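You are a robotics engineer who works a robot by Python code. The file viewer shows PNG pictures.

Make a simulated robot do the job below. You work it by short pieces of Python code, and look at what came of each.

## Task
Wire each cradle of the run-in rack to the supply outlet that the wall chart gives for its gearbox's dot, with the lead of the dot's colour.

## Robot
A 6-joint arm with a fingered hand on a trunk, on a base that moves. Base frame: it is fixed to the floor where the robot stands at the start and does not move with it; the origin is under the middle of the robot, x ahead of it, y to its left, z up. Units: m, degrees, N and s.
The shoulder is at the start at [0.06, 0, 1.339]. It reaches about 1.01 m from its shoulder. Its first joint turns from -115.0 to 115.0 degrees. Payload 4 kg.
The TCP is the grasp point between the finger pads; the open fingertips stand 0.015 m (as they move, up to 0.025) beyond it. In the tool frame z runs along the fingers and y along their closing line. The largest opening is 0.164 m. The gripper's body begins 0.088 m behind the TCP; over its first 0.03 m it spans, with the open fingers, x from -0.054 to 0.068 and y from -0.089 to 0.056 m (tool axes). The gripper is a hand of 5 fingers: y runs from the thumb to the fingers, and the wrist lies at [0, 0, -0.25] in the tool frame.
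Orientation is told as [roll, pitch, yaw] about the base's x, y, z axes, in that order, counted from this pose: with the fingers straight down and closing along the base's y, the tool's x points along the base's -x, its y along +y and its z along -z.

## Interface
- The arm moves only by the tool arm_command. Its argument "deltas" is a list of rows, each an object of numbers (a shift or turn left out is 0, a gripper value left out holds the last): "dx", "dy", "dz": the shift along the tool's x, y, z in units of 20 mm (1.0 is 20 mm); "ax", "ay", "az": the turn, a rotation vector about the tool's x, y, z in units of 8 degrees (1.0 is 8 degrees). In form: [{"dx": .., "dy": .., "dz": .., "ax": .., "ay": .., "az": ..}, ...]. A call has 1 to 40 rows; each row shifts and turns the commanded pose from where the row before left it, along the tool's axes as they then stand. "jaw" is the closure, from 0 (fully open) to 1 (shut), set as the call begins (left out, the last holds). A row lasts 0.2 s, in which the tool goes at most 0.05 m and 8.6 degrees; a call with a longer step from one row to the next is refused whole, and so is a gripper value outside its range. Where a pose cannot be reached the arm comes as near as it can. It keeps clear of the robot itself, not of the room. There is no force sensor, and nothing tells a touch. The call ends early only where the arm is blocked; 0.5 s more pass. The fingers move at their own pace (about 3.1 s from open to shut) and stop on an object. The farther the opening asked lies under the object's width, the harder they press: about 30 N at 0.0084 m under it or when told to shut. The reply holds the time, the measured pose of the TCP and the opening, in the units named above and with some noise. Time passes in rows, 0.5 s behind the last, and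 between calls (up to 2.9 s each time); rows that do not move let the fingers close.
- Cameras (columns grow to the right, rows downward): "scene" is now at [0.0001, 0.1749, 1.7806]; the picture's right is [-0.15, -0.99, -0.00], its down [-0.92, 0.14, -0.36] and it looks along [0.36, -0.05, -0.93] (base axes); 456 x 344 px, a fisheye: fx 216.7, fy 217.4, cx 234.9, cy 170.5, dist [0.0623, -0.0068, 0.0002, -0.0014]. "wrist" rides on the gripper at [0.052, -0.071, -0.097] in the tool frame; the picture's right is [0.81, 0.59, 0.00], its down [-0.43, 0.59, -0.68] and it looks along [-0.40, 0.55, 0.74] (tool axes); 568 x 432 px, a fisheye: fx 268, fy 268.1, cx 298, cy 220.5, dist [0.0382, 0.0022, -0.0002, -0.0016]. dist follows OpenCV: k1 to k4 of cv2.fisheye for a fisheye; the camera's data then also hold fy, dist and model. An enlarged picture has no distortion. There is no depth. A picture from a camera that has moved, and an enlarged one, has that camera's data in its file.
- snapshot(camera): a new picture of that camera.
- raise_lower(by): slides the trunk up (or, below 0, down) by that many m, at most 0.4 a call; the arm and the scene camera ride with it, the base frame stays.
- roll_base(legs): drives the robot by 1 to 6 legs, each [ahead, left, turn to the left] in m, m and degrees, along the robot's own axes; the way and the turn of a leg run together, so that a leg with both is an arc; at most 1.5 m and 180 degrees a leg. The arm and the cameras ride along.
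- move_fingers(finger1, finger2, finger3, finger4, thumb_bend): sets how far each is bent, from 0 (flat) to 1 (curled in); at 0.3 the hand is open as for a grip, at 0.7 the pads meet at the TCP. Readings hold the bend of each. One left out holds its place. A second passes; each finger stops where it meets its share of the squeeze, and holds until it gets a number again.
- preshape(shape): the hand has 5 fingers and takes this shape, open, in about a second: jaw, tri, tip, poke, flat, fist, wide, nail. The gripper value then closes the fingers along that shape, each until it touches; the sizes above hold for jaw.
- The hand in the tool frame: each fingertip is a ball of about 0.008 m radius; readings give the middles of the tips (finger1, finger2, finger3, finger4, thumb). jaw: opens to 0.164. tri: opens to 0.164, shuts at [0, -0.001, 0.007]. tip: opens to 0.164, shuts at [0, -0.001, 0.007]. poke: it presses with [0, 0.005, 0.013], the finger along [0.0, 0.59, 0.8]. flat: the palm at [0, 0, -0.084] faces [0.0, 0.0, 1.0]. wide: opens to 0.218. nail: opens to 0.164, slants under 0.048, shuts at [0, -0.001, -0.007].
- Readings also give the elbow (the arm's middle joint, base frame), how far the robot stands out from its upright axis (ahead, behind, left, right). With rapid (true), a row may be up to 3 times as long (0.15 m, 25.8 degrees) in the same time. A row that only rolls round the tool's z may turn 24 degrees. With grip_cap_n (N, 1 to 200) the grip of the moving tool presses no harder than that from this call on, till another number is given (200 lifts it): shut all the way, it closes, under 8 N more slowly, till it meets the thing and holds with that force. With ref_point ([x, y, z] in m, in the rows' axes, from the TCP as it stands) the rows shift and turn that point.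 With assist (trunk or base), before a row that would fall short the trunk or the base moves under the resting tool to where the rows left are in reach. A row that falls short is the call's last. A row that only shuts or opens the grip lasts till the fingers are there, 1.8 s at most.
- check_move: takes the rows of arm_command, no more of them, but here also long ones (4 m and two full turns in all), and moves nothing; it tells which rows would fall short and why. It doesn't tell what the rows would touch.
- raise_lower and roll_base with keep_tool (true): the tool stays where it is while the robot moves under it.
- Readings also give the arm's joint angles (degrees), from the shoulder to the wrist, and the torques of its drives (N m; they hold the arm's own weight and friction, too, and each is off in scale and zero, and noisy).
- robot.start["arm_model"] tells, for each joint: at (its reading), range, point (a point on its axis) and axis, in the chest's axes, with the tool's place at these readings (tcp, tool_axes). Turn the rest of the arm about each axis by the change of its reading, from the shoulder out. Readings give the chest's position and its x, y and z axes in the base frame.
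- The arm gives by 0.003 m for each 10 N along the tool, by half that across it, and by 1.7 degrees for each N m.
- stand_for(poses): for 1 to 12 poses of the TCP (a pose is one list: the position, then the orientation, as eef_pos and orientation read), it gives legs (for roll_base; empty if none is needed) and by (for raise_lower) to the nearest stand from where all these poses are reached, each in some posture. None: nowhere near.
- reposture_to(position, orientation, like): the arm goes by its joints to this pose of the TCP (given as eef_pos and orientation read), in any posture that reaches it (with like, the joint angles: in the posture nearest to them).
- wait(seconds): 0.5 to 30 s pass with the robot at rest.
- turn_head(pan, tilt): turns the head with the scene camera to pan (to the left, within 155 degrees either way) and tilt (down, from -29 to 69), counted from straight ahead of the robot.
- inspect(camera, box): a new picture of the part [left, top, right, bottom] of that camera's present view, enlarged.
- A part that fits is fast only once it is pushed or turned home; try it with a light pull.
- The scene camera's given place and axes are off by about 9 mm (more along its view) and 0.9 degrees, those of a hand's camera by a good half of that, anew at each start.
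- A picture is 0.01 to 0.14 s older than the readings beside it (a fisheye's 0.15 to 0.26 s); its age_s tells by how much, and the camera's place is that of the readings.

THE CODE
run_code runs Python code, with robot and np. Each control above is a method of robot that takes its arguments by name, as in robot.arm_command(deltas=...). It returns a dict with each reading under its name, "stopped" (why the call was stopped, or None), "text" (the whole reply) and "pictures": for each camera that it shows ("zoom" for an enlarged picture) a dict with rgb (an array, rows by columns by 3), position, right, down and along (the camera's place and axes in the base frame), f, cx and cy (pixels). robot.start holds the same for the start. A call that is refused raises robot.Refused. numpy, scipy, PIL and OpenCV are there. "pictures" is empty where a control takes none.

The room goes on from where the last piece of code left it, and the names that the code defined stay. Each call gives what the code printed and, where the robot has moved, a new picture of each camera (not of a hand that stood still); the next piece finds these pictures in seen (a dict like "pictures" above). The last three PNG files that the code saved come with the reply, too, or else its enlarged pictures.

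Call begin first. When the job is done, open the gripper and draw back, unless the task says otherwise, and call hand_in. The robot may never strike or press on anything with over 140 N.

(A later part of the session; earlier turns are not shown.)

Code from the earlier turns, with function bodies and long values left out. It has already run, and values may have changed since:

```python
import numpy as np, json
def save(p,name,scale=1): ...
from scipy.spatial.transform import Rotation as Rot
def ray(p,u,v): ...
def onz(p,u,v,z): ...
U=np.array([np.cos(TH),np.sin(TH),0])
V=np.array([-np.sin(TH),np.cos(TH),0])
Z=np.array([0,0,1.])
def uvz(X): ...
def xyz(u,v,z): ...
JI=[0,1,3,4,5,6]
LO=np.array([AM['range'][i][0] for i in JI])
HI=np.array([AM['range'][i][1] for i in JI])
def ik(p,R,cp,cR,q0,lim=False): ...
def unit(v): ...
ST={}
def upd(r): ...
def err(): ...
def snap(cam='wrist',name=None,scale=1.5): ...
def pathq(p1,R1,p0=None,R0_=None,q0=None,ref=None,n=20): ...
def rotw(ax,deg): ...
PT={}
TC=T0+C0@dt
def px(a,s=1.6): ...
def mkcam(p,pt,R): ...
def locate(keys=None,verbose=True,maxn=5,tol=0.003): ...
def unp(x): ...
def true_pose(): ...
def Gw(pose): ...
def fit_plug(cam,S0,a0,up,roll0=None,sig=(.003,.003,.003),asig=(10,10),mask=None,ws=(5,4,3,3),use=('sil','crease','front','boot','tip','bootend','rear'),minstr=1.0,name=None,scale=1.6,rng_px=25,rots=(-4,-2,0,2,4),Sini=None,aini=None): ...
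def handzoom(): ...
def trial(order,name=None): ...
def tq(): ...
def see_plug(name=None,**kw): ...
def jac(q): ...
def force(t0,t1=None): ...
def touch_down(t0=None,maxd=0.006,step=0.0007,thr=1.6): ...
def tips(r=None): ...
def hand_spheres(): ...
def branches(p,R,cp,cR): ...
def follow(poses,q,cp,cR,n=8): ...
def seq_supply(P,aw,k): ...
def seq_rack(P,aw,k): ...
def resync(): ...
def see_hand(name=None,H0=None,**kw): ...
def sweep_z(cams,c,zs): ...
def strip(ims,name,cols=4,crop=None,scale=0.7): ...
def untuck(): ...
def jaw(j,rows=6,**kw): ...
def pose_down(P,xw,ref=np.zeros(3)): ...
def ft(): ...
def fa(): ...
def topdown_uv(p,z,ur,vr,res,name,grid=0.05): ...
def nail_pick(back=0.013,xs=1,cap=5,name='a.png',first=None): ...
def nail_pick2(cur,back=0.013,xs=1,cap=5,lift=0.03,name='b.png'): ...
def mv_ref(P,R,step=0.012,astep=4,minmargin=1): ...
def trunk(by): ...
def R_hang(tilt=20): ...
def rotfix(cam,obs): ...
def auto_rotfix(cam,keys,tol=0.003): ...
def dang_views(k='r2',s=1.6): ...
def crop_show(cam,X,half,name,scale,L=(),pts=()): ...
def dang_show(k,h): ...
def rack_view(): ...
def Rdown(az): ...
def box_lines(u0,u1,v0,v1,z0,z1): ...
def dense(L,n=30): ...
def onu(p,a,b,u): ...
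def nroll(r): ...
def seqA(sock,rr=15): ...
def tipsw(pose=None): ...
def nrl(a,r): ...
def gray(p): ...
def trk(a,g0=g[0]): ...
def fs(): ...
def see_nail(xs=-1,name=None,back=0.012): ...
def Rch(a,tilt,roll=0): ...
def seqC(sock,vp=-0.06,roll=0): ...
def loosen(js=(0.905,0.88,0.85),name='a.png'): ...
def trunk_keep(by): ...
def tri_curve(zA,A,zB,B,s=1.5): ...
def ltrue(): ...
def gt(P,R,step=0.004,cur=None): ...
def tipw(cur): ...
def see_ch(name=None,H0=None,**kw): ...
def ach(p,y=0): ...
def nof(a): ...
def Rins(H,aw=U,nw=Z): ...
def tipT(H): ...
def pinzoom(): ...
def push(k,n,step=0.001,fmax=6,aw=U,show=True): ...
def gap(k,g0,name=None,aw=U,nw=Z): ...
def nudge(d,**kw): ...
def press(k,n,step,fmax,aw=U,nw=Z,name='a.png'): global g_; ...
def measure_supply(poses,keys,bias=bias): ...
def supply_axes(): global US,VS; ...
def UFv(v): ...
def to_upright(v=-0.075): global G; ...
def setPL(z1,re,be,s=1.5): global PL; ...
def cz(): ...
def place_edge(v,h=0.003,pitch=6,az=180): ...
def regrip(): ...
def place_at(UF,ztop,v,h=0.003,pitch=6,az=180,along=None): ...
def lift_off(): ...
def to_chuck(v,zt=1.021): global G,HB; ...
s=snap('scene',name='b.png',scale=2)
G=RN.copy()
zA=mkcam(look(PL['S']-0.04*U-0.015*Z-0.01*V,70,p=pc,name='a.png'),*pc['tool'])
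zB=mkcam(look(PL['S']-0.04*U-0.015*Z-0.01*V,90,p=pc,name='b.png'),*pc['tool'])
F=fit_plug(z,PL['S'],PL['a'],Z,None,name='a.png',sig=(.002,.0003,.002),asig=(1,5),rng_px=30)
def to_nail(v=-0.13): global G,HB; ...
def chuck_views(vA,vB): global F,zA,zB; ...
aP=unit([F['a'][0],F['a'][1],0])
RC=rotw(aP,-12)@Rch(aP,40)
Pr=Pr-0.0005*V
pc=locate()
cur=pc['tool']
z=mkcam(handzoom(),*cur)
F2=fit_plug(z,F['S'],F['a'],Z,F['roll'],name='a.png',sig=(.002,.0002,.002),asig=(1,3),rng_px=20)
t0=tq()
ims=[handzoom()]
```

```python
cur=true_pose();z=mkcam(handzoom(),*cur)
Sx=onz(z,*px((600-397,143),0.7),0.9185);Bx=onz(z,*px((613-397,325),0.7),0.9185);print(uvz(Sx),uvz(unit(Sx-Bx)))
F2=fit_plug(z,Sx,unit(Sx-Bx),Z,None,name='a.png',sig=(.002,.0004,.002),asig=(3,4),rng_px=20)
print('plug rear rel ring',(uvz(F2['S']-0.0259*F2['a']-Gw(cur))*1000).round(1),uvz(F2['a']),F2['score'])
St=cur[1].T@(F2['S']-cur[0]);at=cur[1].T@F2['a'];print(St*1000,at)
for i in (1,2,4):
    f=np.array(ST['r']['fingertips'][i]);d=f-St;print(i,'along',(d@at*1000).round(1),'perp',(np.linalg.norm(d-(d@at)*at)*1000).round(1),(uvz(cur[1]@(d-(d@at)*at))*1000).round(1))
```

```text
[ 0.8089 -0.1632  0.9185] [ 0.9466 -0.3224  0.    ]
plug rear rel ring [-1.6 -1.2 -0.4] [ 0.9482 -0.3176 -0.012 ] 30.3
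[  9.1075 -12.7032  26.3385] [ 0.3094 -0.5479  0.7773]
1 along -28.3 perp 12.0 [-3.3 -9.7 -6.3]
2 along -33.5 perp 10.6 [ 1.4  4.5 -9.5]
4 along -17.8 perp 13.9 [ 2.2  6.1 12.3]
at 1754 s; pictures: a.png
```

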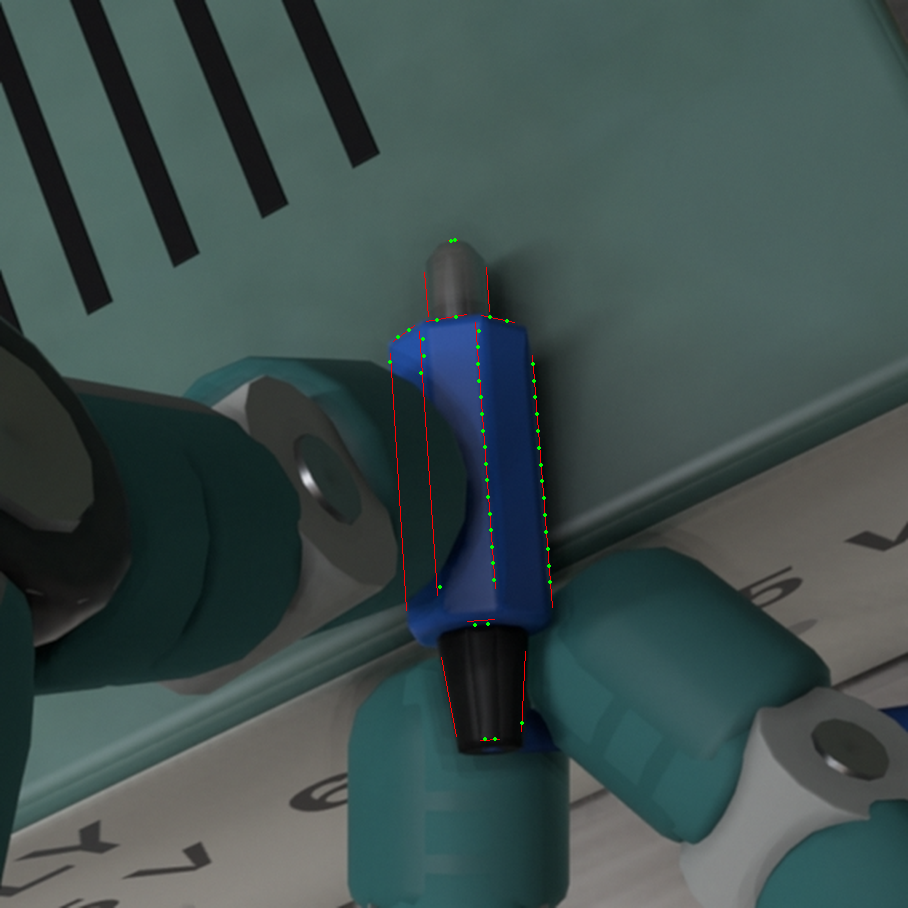

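```python
ims=[]
for i in range(4):
    nudge(0.001*Z-0.0003*U);ims.append(handzoom());print(ST['r']['opening'],ft(),force(t0).round(1))
strip(ims,'a.png')
```

```text
0.0123 [[8.5, 11.2, 7.0], [-7.6, 11.2, 6.7], [0.2, -14.6, 5.7]] [-2.5  0.2  0. ]
0.0123 [[8.5, 11.2, 7.0], [-7.9, 9.9, 6.9], [0.2, -14.6, 5.7]] [-1.   0.1 -1.2]
0.0123 [[8.5, 11.2, 7.0], [-7.9, 9.9, 6.9], [0.2, -14.6, 5.7]] [-1.4  0.  -1.7]
0.0123 [[8.5, 11.2, 7.0], [-7.9, 9.9, 6.9], [0.2, -14.6, 5.7]] [-1.2  0.3  0.1]
at 1756 s; pictures: scene, wrist, a.png
```

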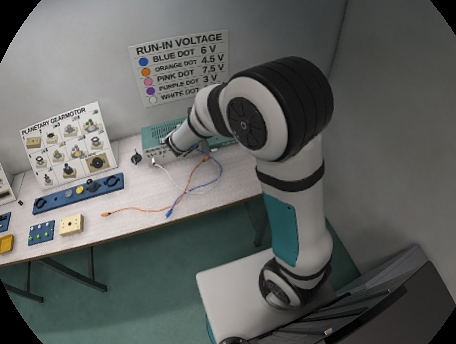

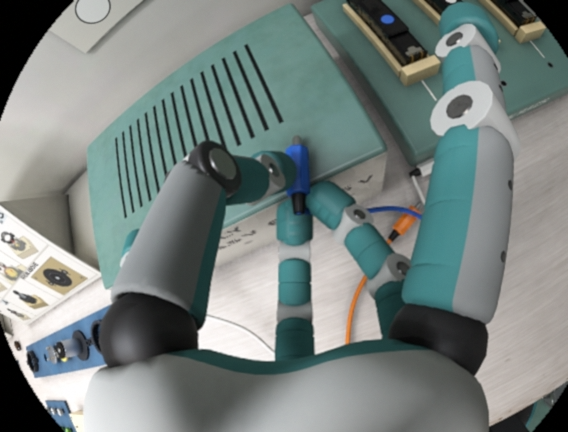

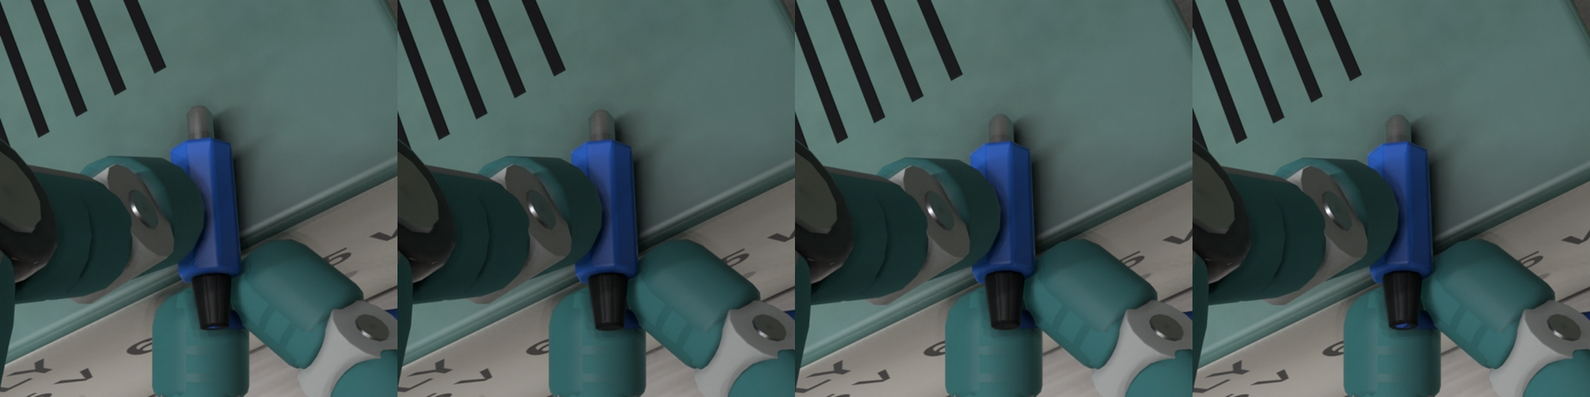

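```python
ims=[]
for i in range(3):
    nudge(0.002*Z);ims.append(handzoom());print(ST['r']['opening'],ft(),force(t0).round(1))
upd(robot.wait(seconds=1));ims.append(handzoom())
strip(ims,'a.png')
H=see_ch('b.png',H0=dict(S=St+np.array([0,0.002,0.001]),a=unit(at+np.array([0,0.08,0.04])),roll=None))
def tips_rel(H):
    for i in (1,2,4):
        f=np.array(ST['r']['fingertips'][i]);d=f-H['S'];at=H['a'];n=nof(at);b=np.cross(at,n);print(i,'along %.1f up %.1f side %.1f perp %.1f'%(d@at*1000,d@n*1000,d@b*1000,np.linalg.norm(d-(d@at)*at)*1000))
tips_rel(H)
```

```text
0.0122 [[8.5, 11.2, 7.0], [-8.2, 10.5, 5.7], [0.2, -14.6, 5.7]] [-1.7 -0.4 -0.6]
0.0113 [[8.5, 11.2, 7.0], [-8.0, 9.8, 6.3], [0.2, -14.6, 5.7]] [-0.7 -0.1  0.1]
0.0105 [[7.9, 10.1, 7.0], [-8.4, 8.9, 6.2], [0.0, -14.1, 7.5]] [ 0.1  0.  -0.6]
in chuck: shoulder ahead 24.1 up 1.4 x 2.3 pitch 23.7 yaw 16.1 roll -15 score 25.8 43
1 along -25.7 up -11.9 side 4.9 perp 12.9
2 along -30.6 up -8.4 side -10.0 perp 13.1
4 along -18.2 up 11.4 side -2.4 perp 11.6
at 1760 s; pictures: scene, wrist, a.png, b.png
```

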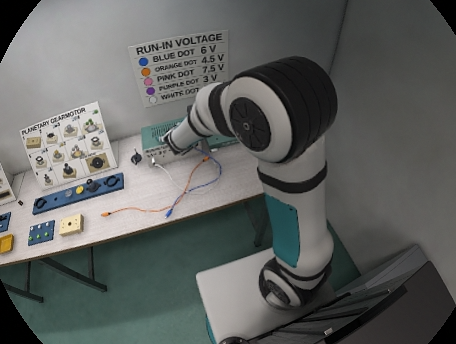

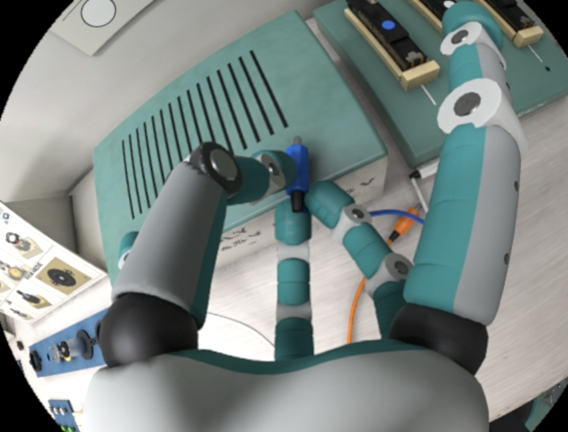

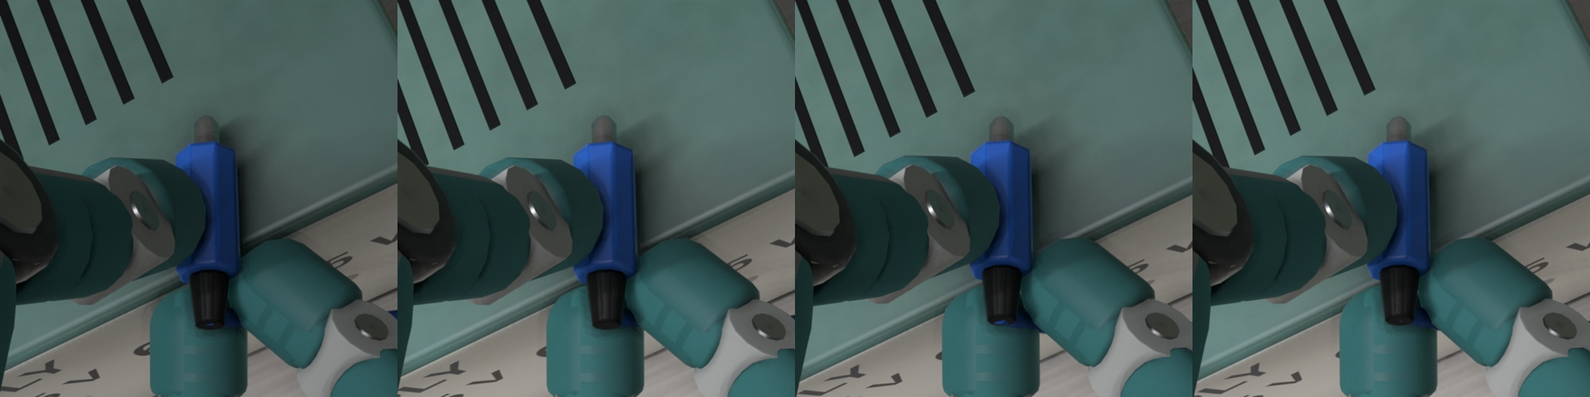

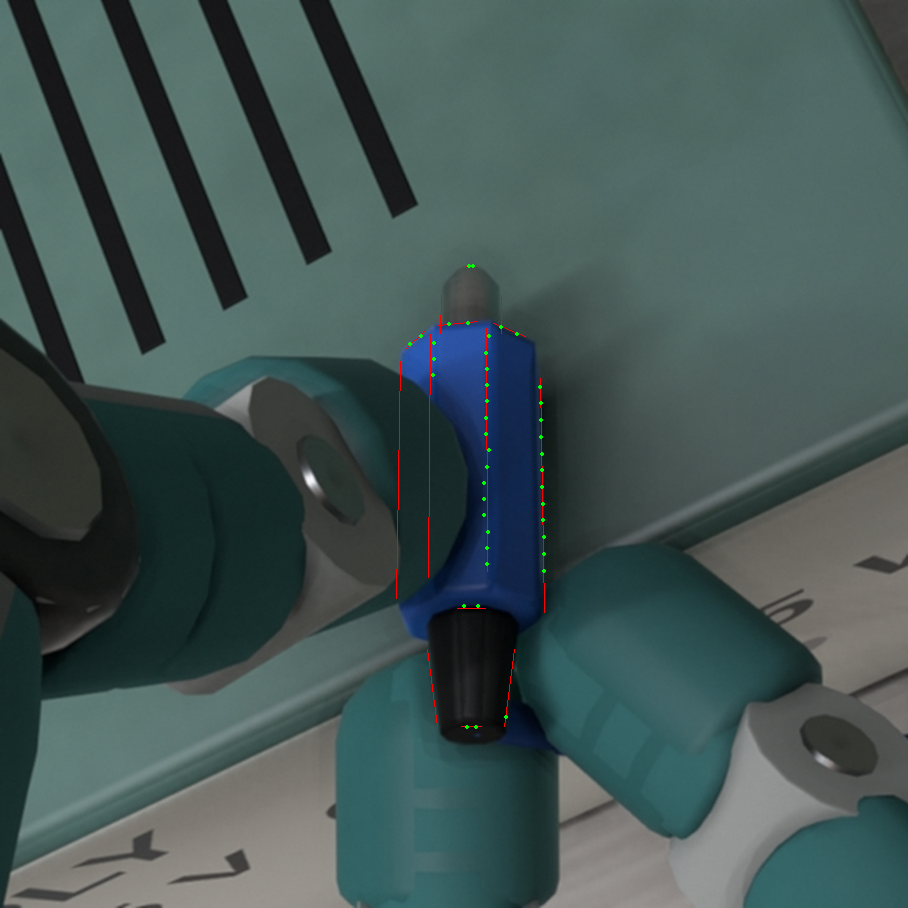

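```python
nudge(0.006*U)
ims=[handzoom()]
upd(robot.wait(seconds=3));ims.append(handzoom());H=see_ch(H0=H)
jaw(1.0,3,grip_cap_n=8);ims.append(handzoom());print(ST['r']['opening'],ft());H=see_ch(H0=H)
upd(robot.wait(seconds=3));ims.append(handzoom());H=see_ch('b.png',H0=H);tips_rel(H)
strip(ims,'a.png')
```

```text
in chuck: shoulder ahead 24.6 up 1.0 x 2.0 pitch 23.0 yaw 15.2 roll -16 score 24.0 42
0.0104 [[7.8, 9.4, 6.8], [-8.3, 8.3, 6.3], [-0.1, -12.3, 5.8]]
in chuck: shoulder ahead 22.7 up 2.8 x 3.1 pitch 20.0 yaw 12.3 roll -17 score 22.0 35
in chuck: shoulder ahead 22.4 up 3.4 x 3.5 pitch 17.4 yaw 10.1 roll -18 score 21.2 33
1 along -24.0 up -12.8 side 4.2 perp 13.4
2 along -27.0 up -10.7 side -11.5 perp 15.7
4 along -20.8 up 9.0 side -2.8 perp 9.4
at 1768 s; pictures: scene, wrist, b.png, a.png
```

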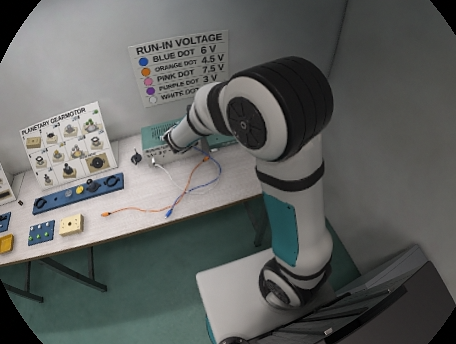

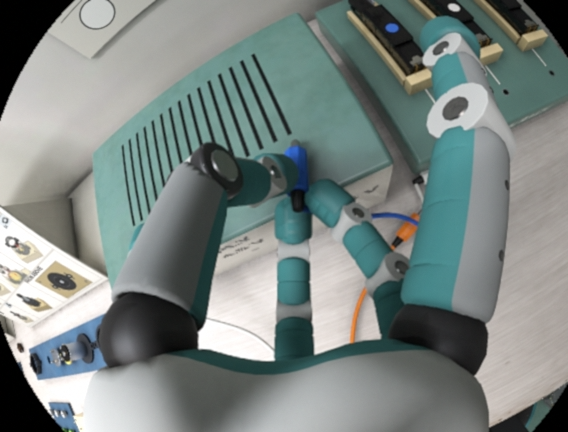

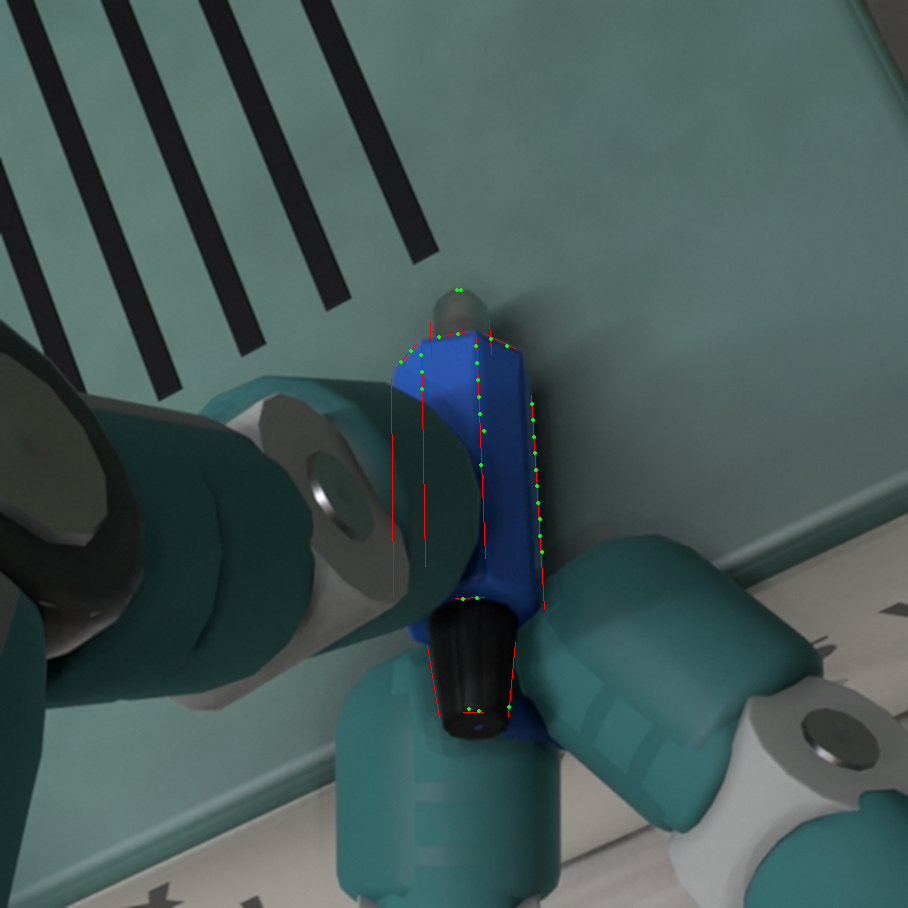

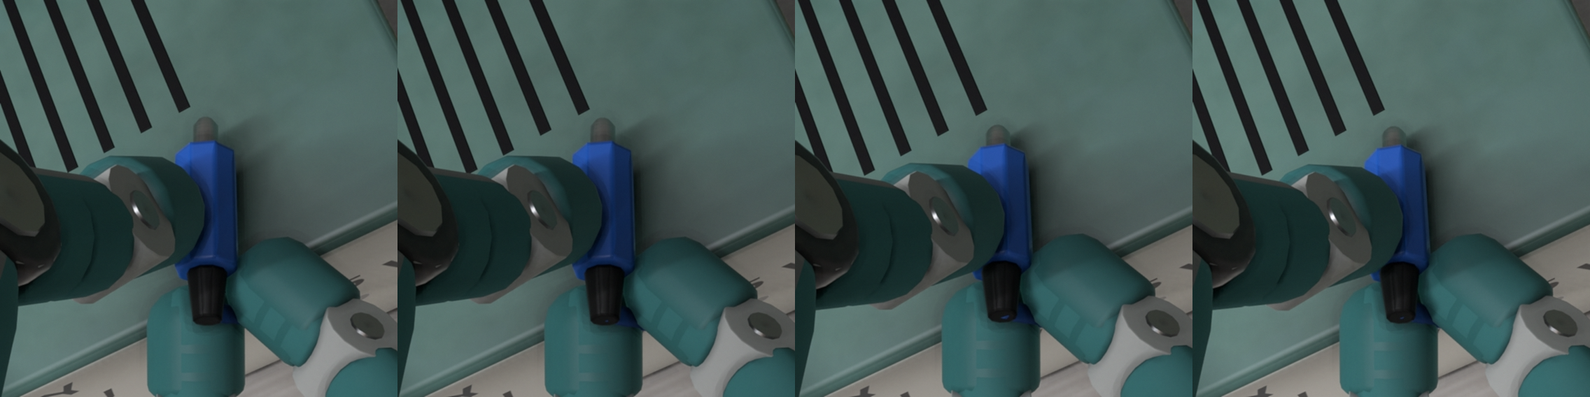

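```python
print(uvz(true_pose()[0]+true_pose()[1]@tipT(H)))
nudge(0.005*Z)
ims=[handzoom()]
for i in range(3):
    upd(robot.wait(seconds=2));ims.append(handzoom());H=see_ch(H0=H)
strip(ims,'a.png')
H2=see_ch('b.png',H0=dict(S=H['S']+0.003*unit(H['S']-TC),a=H['a'],roll=None),sig=(.001,.001,.001));tips_rel(H2);print(ft())
```

```text
[ 0.8202 -0.1629  0.9221]
in chuck: shoulder ahead 23.2 up 2.6 x 3.0 pitch 18.1 yaw 10.4 roll -20 score 22.7 34
in chuck: shoulder ahead 23.8 up 1.9 x 2.5 pitch 18.8 yaw 10.7 roll -20 score 23.5 36
in chuck: shoulder ahead 24.2 up 2.0 x 1.5 pitch 17.7 yaw 13.1 roll -20 score 18.7 34
in chuck: shoulder ahead 26.3 up -1.8 x 1.0 pitch 22.6 yaw 9.6 roll -16 score 15.8 40
1 along -28.8 up -7.4 side 6.7 perp 10.0
2 along -31.5 up -5.1 side -9.0 perp 10.4
4 along -23.6 up 13.9 side -0.3 perp 13.9
[[7.8, 9.4, 6.8], [-8.3, 8.3, 6.3], [0.3, -12.3, 4.8]]
at 1775 s; pictures: scene, wrist, a.png, b.png
```

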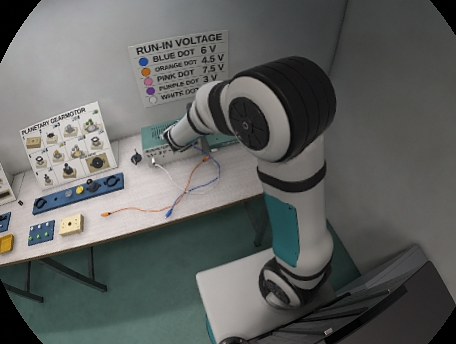

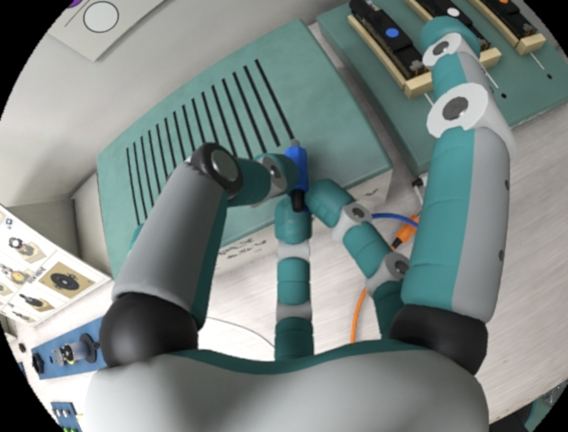

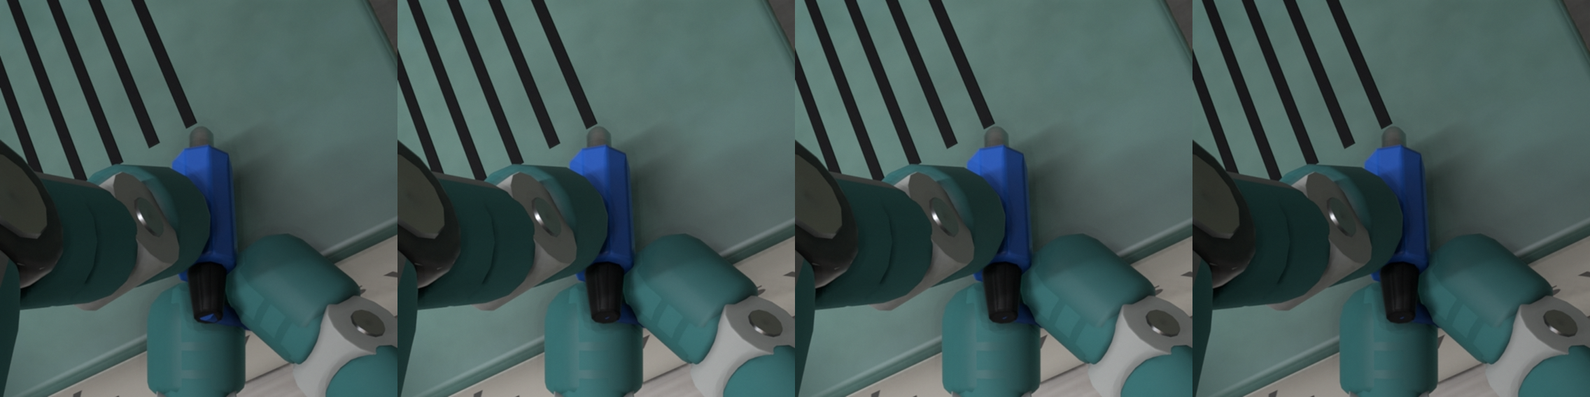

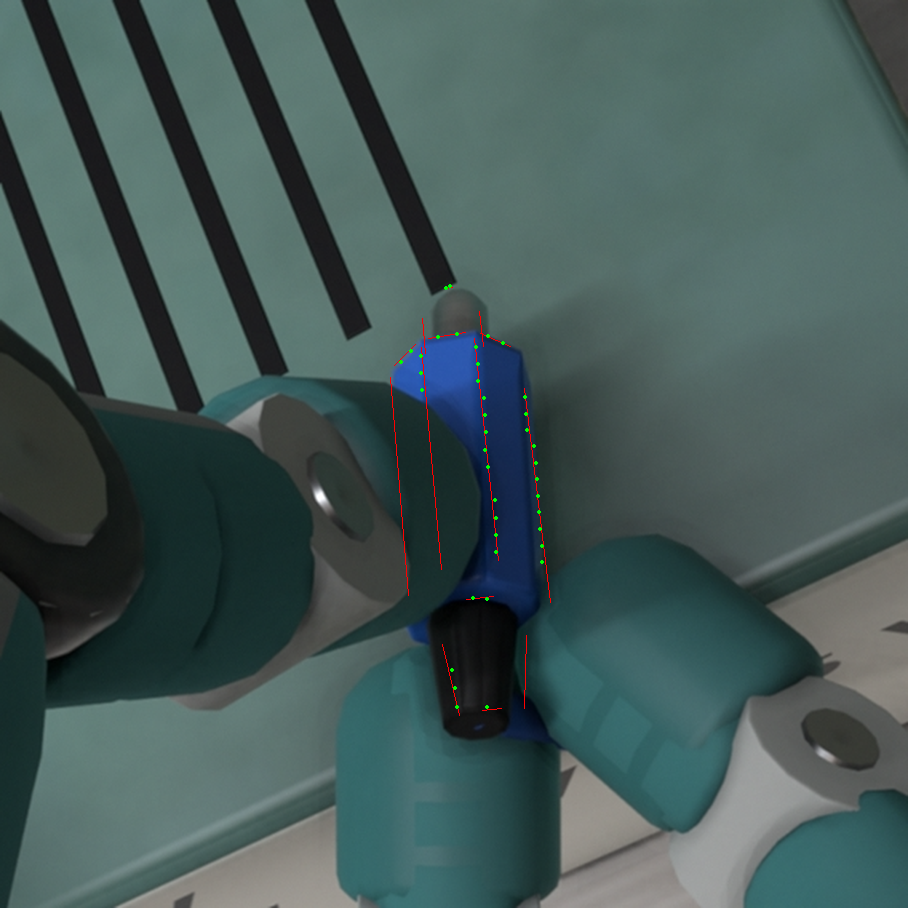

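```python
H=dict(H);print(H['S'],H['a'])
RI=Rins(H,aw=US,nw=Z);Gt=tipT(H)
print('tool z',uvz(RI[:,2]),'x',uvz(RI[:,0]))
for zt in (0.90,0.93,0.96,0.99,1.023,1.06,1.1):
    cp=ST['cp'].copy();cp[2]=zt
    out=[]
    for P,R in ((PT['s4']-0.04*U+0.09*Z,RI),(PT['s4']-0.04*U,RI),(PT['s4']+0.009*U,RI)):
        q,e=ik(P-R@Gt,R,cp,ST['cR'],ST['q']);out.append((q.round(0).tolist(),round(e,4)))
    print(zt,out)
print(LO,HI,ST['q'])
```

```text
[ 0.0068 -0.0091  0.0285] [ 0.2262 -0.2967  0.9278]
tool z [ 0.9295  0.2299 -0.2882] x [ 0.2189 -0.9732 -0.0703]
0.9 [([-15.0, -10.0, 0.0, 141.0, -178.0, 25.0, 3.0], np.float64(0.0)), ([-15.0, 4.0, 0.0, 145.0, -179.0, 42.0, 4.0], np.float64(0.0)), ([-13.0, 10.0, 0.0, 137.0, -182.0, 40.0, 5.0], np.float64(0.0))]
0.93 [([-15.0, -6.0, 0.0, 143.0, -178.0, 30.0, 3.0], np.float64(0.0)), ([-15.0, 9.0, 0.0, 145.0, -179.0, 47.0, 4.0], np.float64(0.0)), ([-13.0, 15.0, 0.0, 137.0, -182.0, 45.0, 5.0], np.float64(0.0))]
0.96 [([-15.0, -1.0, 0.0, 144.0, -179.0, 36.0, 3.0], np.float64(0.0)), ([-15.0, 15.0, 0.0, 144.0, -179.0, 53.0, 4.0], np.float64(0.0)), ([-13.0, 20.0, 0.0, 136.0, -181.0, 49.0, 5.0], np.float64(0.0))]
0.99 [([-15.0, 4.0, 0.0, 145.0, -179.0, 42.0, 4.0], np.float64(0.0)), ([-15.0, 21.0, 0.0, 144.0, -179.0, 58.0, 4.0], np.float64(0.0)), ([-13.0, 25.0, 0.0, 136.0, -181.0, 54.0, 5.0], np.float64(0.0))]
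1.023 [([-15.0, 10.0, 0.0, 145.0, -179.0, 48.0, 4.0], np.float64(0.0)), ([-15.0, 28.0, 0.0, 142.0, -179.0, 63.0, 4.0], np.float64(0.0)), ([-13.0, 31.0, 0.0, 134.0, -181.0, 59.0, 5.0], np.float64(0.0))]
1.06 [([-15.0, 17.0, 0.0, 144.0, -179.0, 55.0, 4.0], np.float64(0.0)), ([-15.0, 35.0, 0.0, 140.0, -179.0, 69.0, 4.0], np.float64(0.0)), ([-13.0, 37.0, 0.0, 132.0, -181.0, 63.0, 5.0], np.float64(0.0))]
1.1 [([-15.0, 25.0, 0.0, 143.0, -179.0, 61.0, 4.0], np.float64(0.0)), ([-15.0, 43.0, 0.0, 137.0, -179.0, 74.0, 4.0], np.float64(0.0)), ([-13.0, 45.0, 0.0, 130.0, -181.0, 68.0, 4.0], np.float64(0.0))]
[-112.  -18.    2. -164.  -81. -172.] [112. 155. 147. 164.  81. 172.] [-20.5  15.5   0.  119.4 -95.3  22.9 -79.9]
at 1775 s; pictures: none, as the robot has not moved
```

```python
G=tipT(H)
mv_ref(xyz(0.80,-0.155,0.94),ST['cR_'],step=0.006)
mv_ref(xyz(0.768,-0.145,0.935),RI,step=0.006,astep=3)
mv_ref(PT['s4']-0.022*U+0.008*Z,RI,step=0.008)
upd(robot.wait(seconds=0.6))
cur=ltrue()
print([(uvz(cur[0]+cur[1]@np.array(f))*1000).round(1) for f in ST['r']['fingertips']])
H=see_ch('a.png',H0=H);tips_rel(H)
s=robot.inspect(camera='scene',box=[120,100,260,220])['pictures']['zoom'];save(s,'b.png',1.3)
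```

```text
G [ 0.8032 -0.1546  0.9404] err mm [3.2 0.4 0.4] deg [-0.16  0.14  0.15] q [-22.6  12.1   0.  121.7 -91.1  24.3 -82.9]
{'q': array([ -12.3737,   13.7166,    0.    ,  141.5069, -182.4756,   48.5848,    5.3885]), 'margin': np.float64(-18.475612356107604), 'j6': np.float64(21.988349958624827), 'jump': np.float64(6.676958546559291)}
Traceback (most recent call last):
  File "code201", line 3, in <module>
    mv_ref(xyz(0.768,-0.145,0.935),RI,step=0.006,astep=3)
    ~~~~~~^^^^^^^^^^^^^^^^^^^^^^^^^^^^^^^^^^^^^^^^^^^^^^^
  File "code56", line 6, in mv_ref
    if c['margin']<minmargin or c['j6']<4: print(c);raise RuntimeError('path')
                                                    ^^^^^^^^^^^^^^^^^^^^^^^^^^
RuntimeError: path
at 1776 s; pictures: scene, wrist
```

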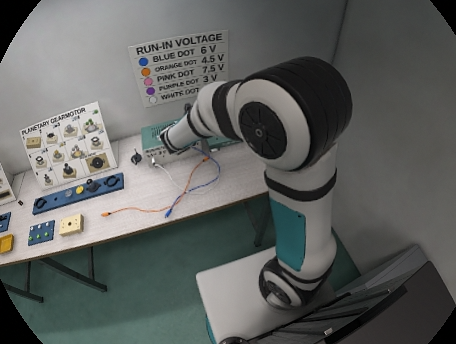

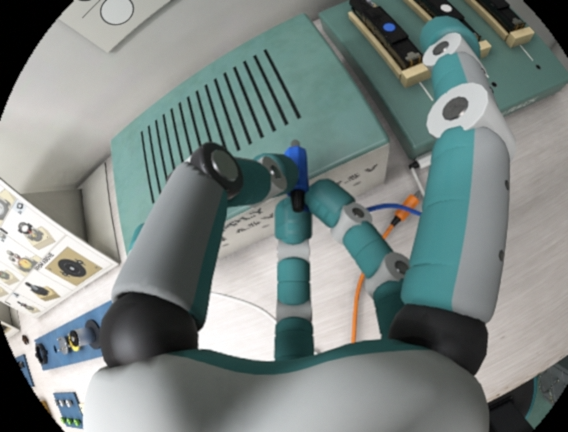

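```python
Gt=tipT(H);FT=np.array(ST['r']['fingertips'])
print(uvz(ST['cp']),ST['r'].get('stands out'), [k for k in ST['r'].keys()])
for phi in (-15,0,15,30,40):
    R=rotw(US,phi)@Rins(H,aw=US,nw=Z)
    P=PT['s4']+0.0093*U;p=P-R@Gt
    print('phi',phi,'z',uvz(R[:,2]).round(2),'f1',(uvz(p+R@FT[0])*1000).round(0),'f4',(uvz(p+R@FT[3])*1000).round(0))
    for du,dv,zt in ((0,0,1.023),(0,0,0.93),(0,-0.06,0.96),(0,-0.12,0.96),(-0.05,-0.12,0.96)):
        cp=ST['cp']+du*U+dv*V;cp[2]=zt
        out=[]
        for P in (PT['s4']-0.02*U+0.08*Z,PT['s4']-0.02*U,PT['s4']+0.009*U):
            q,e=ik(P-R@Gt,R,cp,ST['cR'],ST['q']);out.append(q[JI].round(0).astype(int).tolist())
        print('   ',du,dv,zt,out)
```

```text
[ 0.1166 -0.2707  1.0245] [0.685, 0.326, 0.308, 0.308] ['stopped', 'text', 'time_s', 'eef_pos', 'orientation', 'opening', 'shape', 'bend', 'fingertips', 'joint angles', 'joint torques', 'elbow', "joints allow a turn about the tool's z of", 'trunk travel left (down, up)', 'robot x, y, heading', 'stands out', 'chest position', 'chest axes', 'head pan, tilt', 'pictures']
phi -15 z [ 0.93  0.15 -0.34] f1 [ 789. -214.  896.] f4 [748. -38. 862.]
    0 0 1.023 [[-18, 12, 141, -169, 43, -17], [-18, 27, 139, -171, 56, -14], [-16, 29, 134, -172, 53, -14]]
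    0 0 0.93 [[-18, -2, 139, -163, 27, -24], [-18, 10, 141, -168, 41, -17], [-16, 13, 136, -170, 40, -17]]
    0 -0.06 0.96 [[-27, 5, 136, -150, 34, -31], [-27, 17, 137, -157, 46, -22], [-25, 20, 132, -159, 44, -22]]
    0 -0.12 0.96 [[-35, 9, 131, -137, 36, -39], [-35, 21, 131, -145, 46, -28], [-33, 23, 127, -147, 44, -28]]
    -0.05 -0.12 0.96 [[-31, 15, 123, -140, 33, -38], [-31, 25, 124, -149, 42, -28], [-29, 28, 119, -150, 40, -28]]
phi 0 z [ 0.93  0.23 -0.29] f1 [ 789. -223.  874.] f4 [748. -44. 887.]
    0 0 1.023 [[-14, 14, 141, -180, 49, 4], [-14, 29, 139, -180, 61, 4], [-13, 31, 134, -181, 59, 5]]
    0 0 0.93 [[-14, -1, 140, -180, 32, 4], [-14, 12, 141, -180, 46, 4], [-13, 15, 137, -182, 45, 5]]
    0 -0.06 0.96 [[-24, 6, 138, -165, 38, -5], [-24, 19, 138, -168, 50, -1], [-22, 21, 133, -170, 48, 0]]
    0 -0.12 0.96 [[-32, 9, 133, -151, 38, -13], [-32, 22, 133, -157, 49, -6], [-30, 24, 129, -159, 47, -6]]
    -0.05 -0.12 0.96 [[-29, 15, 125, -156, 35, -12], [-29, 26, 125, -160, 46, -5], [-27, 28, 121, -162, 43, -5]]
phi 15 z [ 0.93  0.3  -0.22] f1 [ 789. -226.  851.] f4 [748. -56. 909.]
    0 0 1.023 [[-11, 17, 142, -188, 56, 22], [-11, 32, 139, -187, 69, 20], [-11, 34, 134, -188, 66, 21]]
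    0 0 0.93 [[-11, 1, 141, -190, 40, 26], [-11, 14, 142, -188, 54, 22], [-10, 17, 137, -189, 52, 23]]
    0 -0.06 0.96 [[-21, 8, 139, -175, 44, 17], [-21, 21, 139, -176, 58, 18], [-20, 24, 134, -178, 55, 18]]
    0 -0.12 0.96 [[-30, 11, 135, -163, 44, 9], [-30, 24, 134, -166, 56, 14], [-28, 26, 130, -168, 54, 14]]
    -0.05 -0.12 0.96 [[-27, 16, 127, -167, 41, 11], [-27, 28, 126, -169, 52, 14], [-25, 30, 122, -171, 50, 15]]
phi 30 z [ 0.93  0.34 -0.13] f1 [ 789. -222.  827.] f4 [748. -73. 927.]
    0 0 1.023 [[-9, 21, 142, -12, -65, -143], [-9, 36, 138, -11, -77, -145], [-9, 38, 133, -12, -73, -144]]
    0 0 0.93 [[-9, 4, 142, -15, -49, -138], [-9, 18, 142, -12, -63, -142], [-9, 21, 137, -14, -61, -141]]
    0 -0.06 0.96 [[-20, 11, 140, -181, 53, 34], [-20, 25, 139, -1, -66, -146], [-18, 27, 134, -3, -64, -146]]
    0 -0.12 0.96 [[-29, 13, 136, -170, 52, 28], [-29, 27, 135, -171, 64, 31], [-27, 29, 130, -173, 62, 31]]
    -0.05 -0.12 0.96 [[-25, 19, 128, -174, 49, 30], [-25, 31, 127, -175, 60, 31], [-24, 33, 122, -176, 57, 32]]
phi 40 z [ 0.93  0.36 -0.07] f1 [ 789. -216.  812.] f4 [748. -87. 937.]
    0 0 1.023 [[-9, 24, 141, -14, -71, -134], [-9, 39, 137, -13, -82, -136], [-8, 40, 132, -14, -79, -135]]
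    0 0 0.93 [[-9, 6, 142, -16, -56, -129], [-9, 21, 142, -14, -69, -133], [-8, 24, 137, -15, -67, -132]]
    0 -0.06 0.96 [[-19, 13, 140, -3, -60, -136], [-19, 28, 138, -3, -72, -136], [-17, 30, 134, -4, -70, -136]]
    0 -0.12 0.96 [[-28, 16, 136, 8, -58, -141], [-28, 30, 134, 7, -70, -139], [-26, 31, 130, 5, -67, -139]]
    -0.05 -0.12 0.96 [[-25, 21, 128, 4, -55, -139], [-25, 33, 127, 4, -66, -138], [-23, 35, 122, 2, -63, -138]]
at 1776 s; pictures: none, as the robot has not moved
```

```python
r=robot.turn_head(pan=-95,tilt=55);upd(r)
s=snap('scene',name='a.png',scale=2)
print(r['robot x, y, heading'])
```

```text
[0.0178, -0.2935, -20.1]
at 1778 s; pictures: scene, wrist, a.png
```

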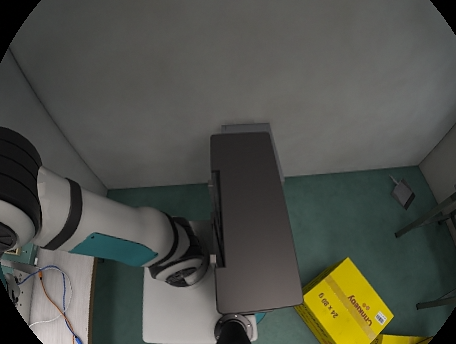

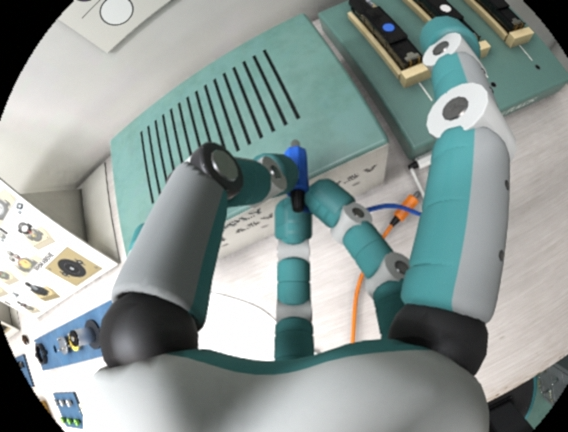

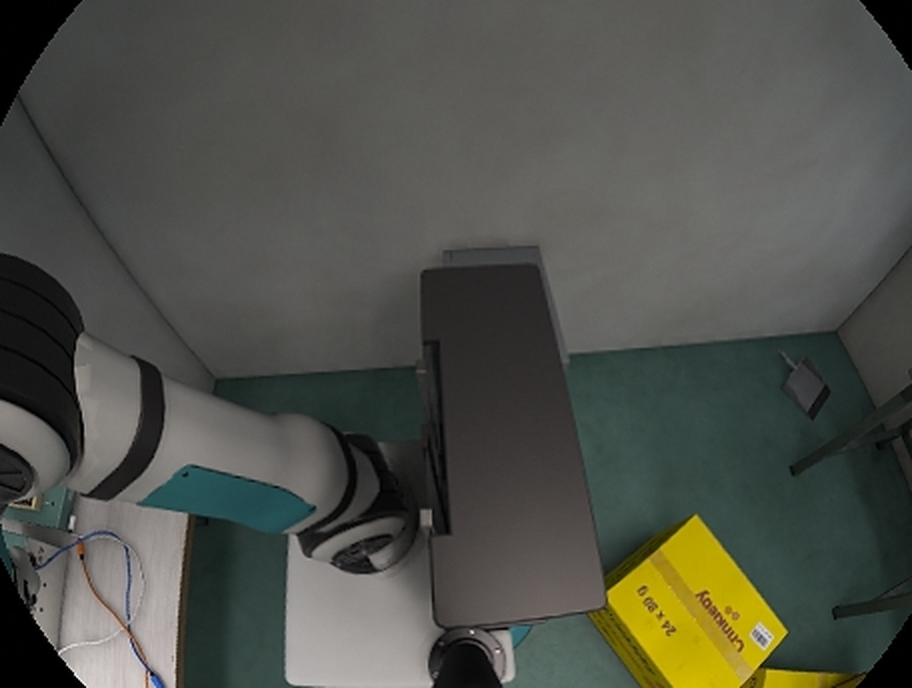

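```python
for nm,q_,zz in [('wall-floor corner',(215,378),0),('wall-floor',(410,368),0),('wall-floor',(600,353),0),('carton top corner',(697,516),0.3),('carton top left',(606,592),0.3),('carton top corner z.2',(697,516),0.2),('grey box floor',(568,362),0)]:
    print(nm,uvz(onz(s,*px(q_,2),zz)).round(2))
print(uvz(s['position']))
zz=robot.inspect(camera='scene',box=[180,100,320,220])['pictures']['zoom'];save(zz,'b.png',1.3)
```

```text
wall-floor corner [ 1.08 -1.11  0.  ]
wall-floor [ 0.21 -1.09  0.  ]
wall-floor [-0.59 -1.09  0.  ]
carton top corner [-0.62 -0.32  0.3 ]
carton top left [-0.31 -0.17  0.3 ]
carton top corner z.2 [-0.68 -0.34  0.2 ]
grey box floor [-0.44 -1.06  0.  ]
[ 0.0499 -0.1642  1.4825]
at 1778 s; pictures: b.png
```

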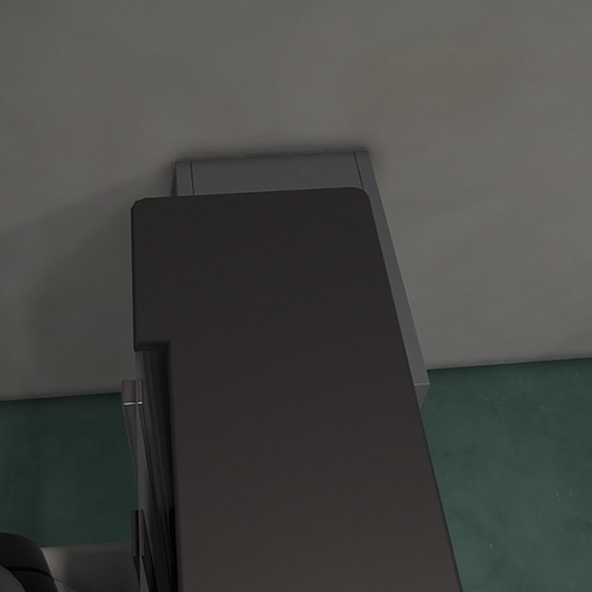

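```python
def onv(c,x,y,v):
    o,d=ray(c,x,y);t=(v-o@V)/(d@V);return o+t*d
A=onv(zz,*px((368,151),1.3),-1.09);B=onv(zz,*px((175,162),1.3),-1.09);print(uvz(A),uvz(B))
print(uvz(onz(zz,*px((429,383),1.3),A[2])),uvz(onz(zz,*px((427,370),1.3),A[2])))
```

```text
[-0.2401 -1.09    0.6181] [ 0.0409 -1.09    0.6205]
[-0.2385 -0.689   0.6181] [-0.2403 -0.7074  0.6181]
at 1778 s; pictures: none, as the robot has not moved
```

```python
upd(robot.turn_head(pan=-5,tilt=50))
print(ST['r']['trunk travel left (down, up)'])
mv_ref(xyz(0.79,-0.155,0.955),ST['cR_'],step=0.006)
r=upd(robot.roll_base(legs=[[0,-0.06,0]],keep_tool=True));print(r['stopped'],r['robot x, y, heading'],[e.round(1) for e in err()],ST['q'],uvz(ST['cp']));resync()
pc=locate()
```

```text
[-0.55, 0.44]
G [ 0.7931 -0.1538  0.9549] err mm [ 3.1  1.1 -0.2] deg [-0.2   0.05  0.17] q [-23.2   9.1   0.  122.9 -86.8  24.8 -87.2]
None [-0.0038, -0.3511, -19.9] [array([3.3, 0.1, 0.1]), array([-0.2,  0.1,  0.1])] [-30.3  12.8   0.  118.  -80.8  30.2 -88.7] [ 0.1154 -0.3324  1.0231]
locate ['s2', 's3', 's5'] corr mm [-0.74 -0.76  0.5 ] deg [-0.015  0.015  0.023] res 0.9
at 1783 s; pictures: scene, wrist, 3074_zoom.png, 3075_zoom.png, 3076_zoom.png
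```

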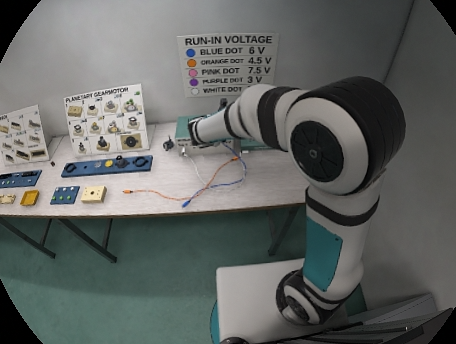

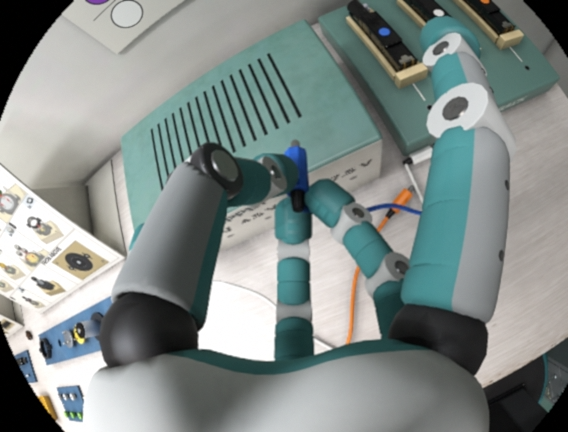

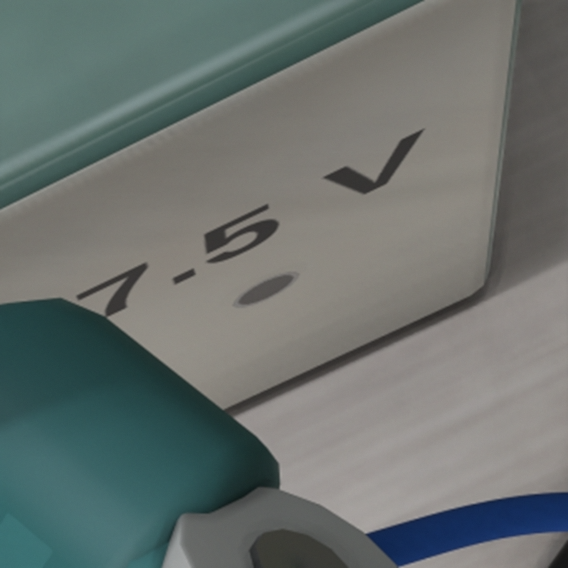

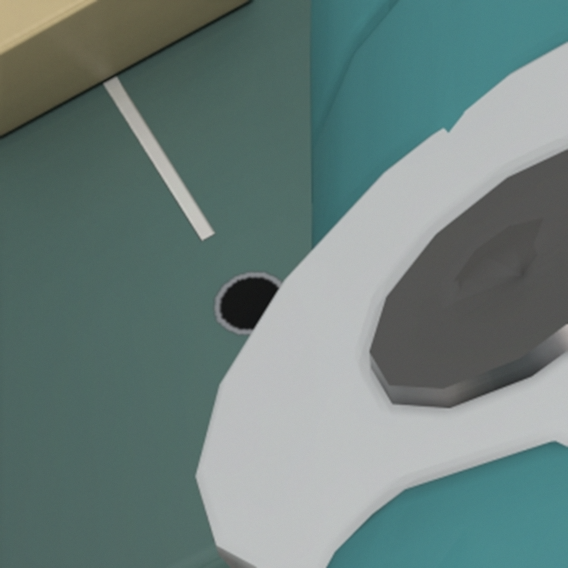

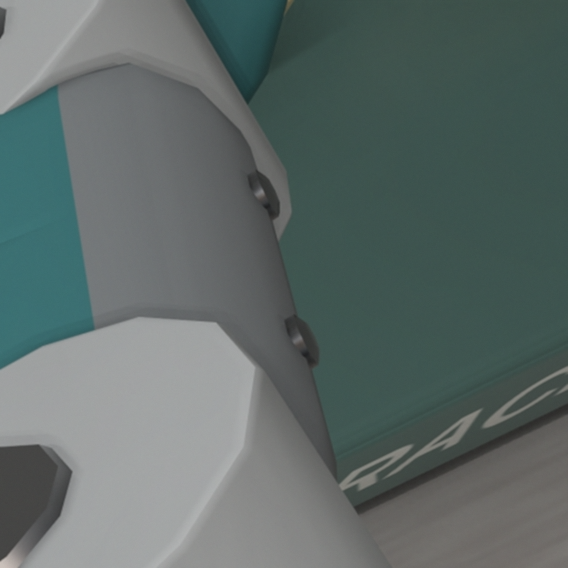

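```python
PHI=-8
def RIf(H): return rotw(US,PHI)@Rins(H,aw=US,nw=Z)
RI=RIf(H);G=tipT(H)
Rm=Rot.from_matrix(RI@ST['cR_'].T).as_rotvec();Rh=Rot.from_rotvec(Rm*0.7).as_matrix()@ST['cR_']
mv_ref(xyz(0.768,-0.145,0.935),Rh,step=0.006,astep=3)
mv_ref(xyz(0.764,-0.138,0.89),Rh,step=0.008,astep=3)
trunk_keep(-0.10)
print(pathq(PT['s4']-0.02*U+0.005*Z-RI@G,RI,ref=G))
print(pathq(PT['s4']+0.012*U-RI@G,RI,ref=G))
```

```text
G [ 0.768  -0.1446  0.9355] err mm [-0.1  0.2  0.4] deg [-0.09 -0.09  0.29] q [ -27.4   12.2    0.   134.6 -146.2   35.4  -25.9]
G [ 0.7644 -0.1379  0.8885] err mm [ 0.4 -0.1 -1.6] deg [-0.09 -0.09  0.29] q [ -28.5   19.3    0.   134.4 -149.1   41.6  -20.7]
trunk 0.924 [array([-0.2,  1.5,  1.5]), array([-0.1, -0.2,  0.3])] [ -28.6    4.6    0.   133.3 -135.2   28.9  -37.6] [ 0.2339 -0.3031  1.2757]
{'q': array([ -25.5955,   11.4999,    0.    ,  137.0627, -160.0133,   41.3168,  -14.6982]), 'margin': np.float64(3.9867010825374223), 'j6': np.float64(29.26179261386691), 'jump': np.float64(1.603842697078477)}
{'q': array([ -23.5512,   15.6628,    0.    ,  132.0195, -162.6098,   40.1371,  -13.5629]), 'margin': np.float64(1.390239594400299), 'j6': np.float64(29.20507238965088), 'jump': np.float64(1.7833097717228554)}
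at 1789 s; pictures: scene, wrist
```

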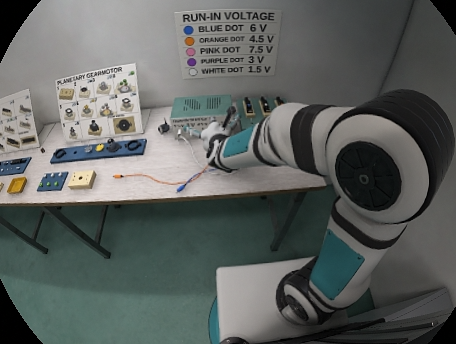

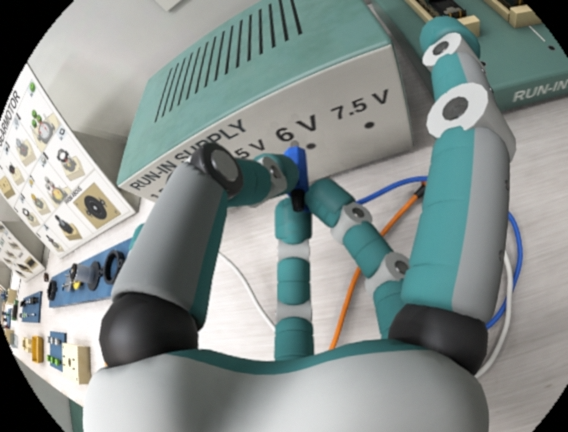

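```python
trunk_keep(-0.03)
mv_ref(PT['s4']-0.018*U+0.012*Z+0.015*V,RI,step=0.006,astep=3)
upd(robot.wait(seconds=0.6))
H=see_ch('a.png',H0=dict(S=H['S'],a=H['a'],roll=H['roll']));tips_rel(H)
save(handzoom(),'b.png',1.6)
```

```text
trunk 0.895 [array([0.6, 0.2, 0.6]), array([-0.1, -0. ,  0.1])] [ -28.6    0.8    0.   131.9 -127.8   25.5  -45.9] [ 0.2127 -0.3146  1.247 ]
G [ 0.7683 -0.1202  0.8636] err mm [ 0.2 -0.3 -1.3] deg [-0.03  0.1  -0.58] q [ -27.9    7.3    0.   134.9 -152.6   36.1  -21.1]
in chuck: shoulder ahead 24.3 up 1.4 x 2.1 pitch 18.3 yaw 9.7 roll -23 score 23.8 36
1 along -26.1 up -10.7 side 5.7 perp 12.1
2 along -29.0 up -8.6 side -10.1 perp 13.3
4 along -22.6 up 10.9 side -1.4 perp 11.0
at 1792 s; pictures: scene, wrist, a.png, b.png
```

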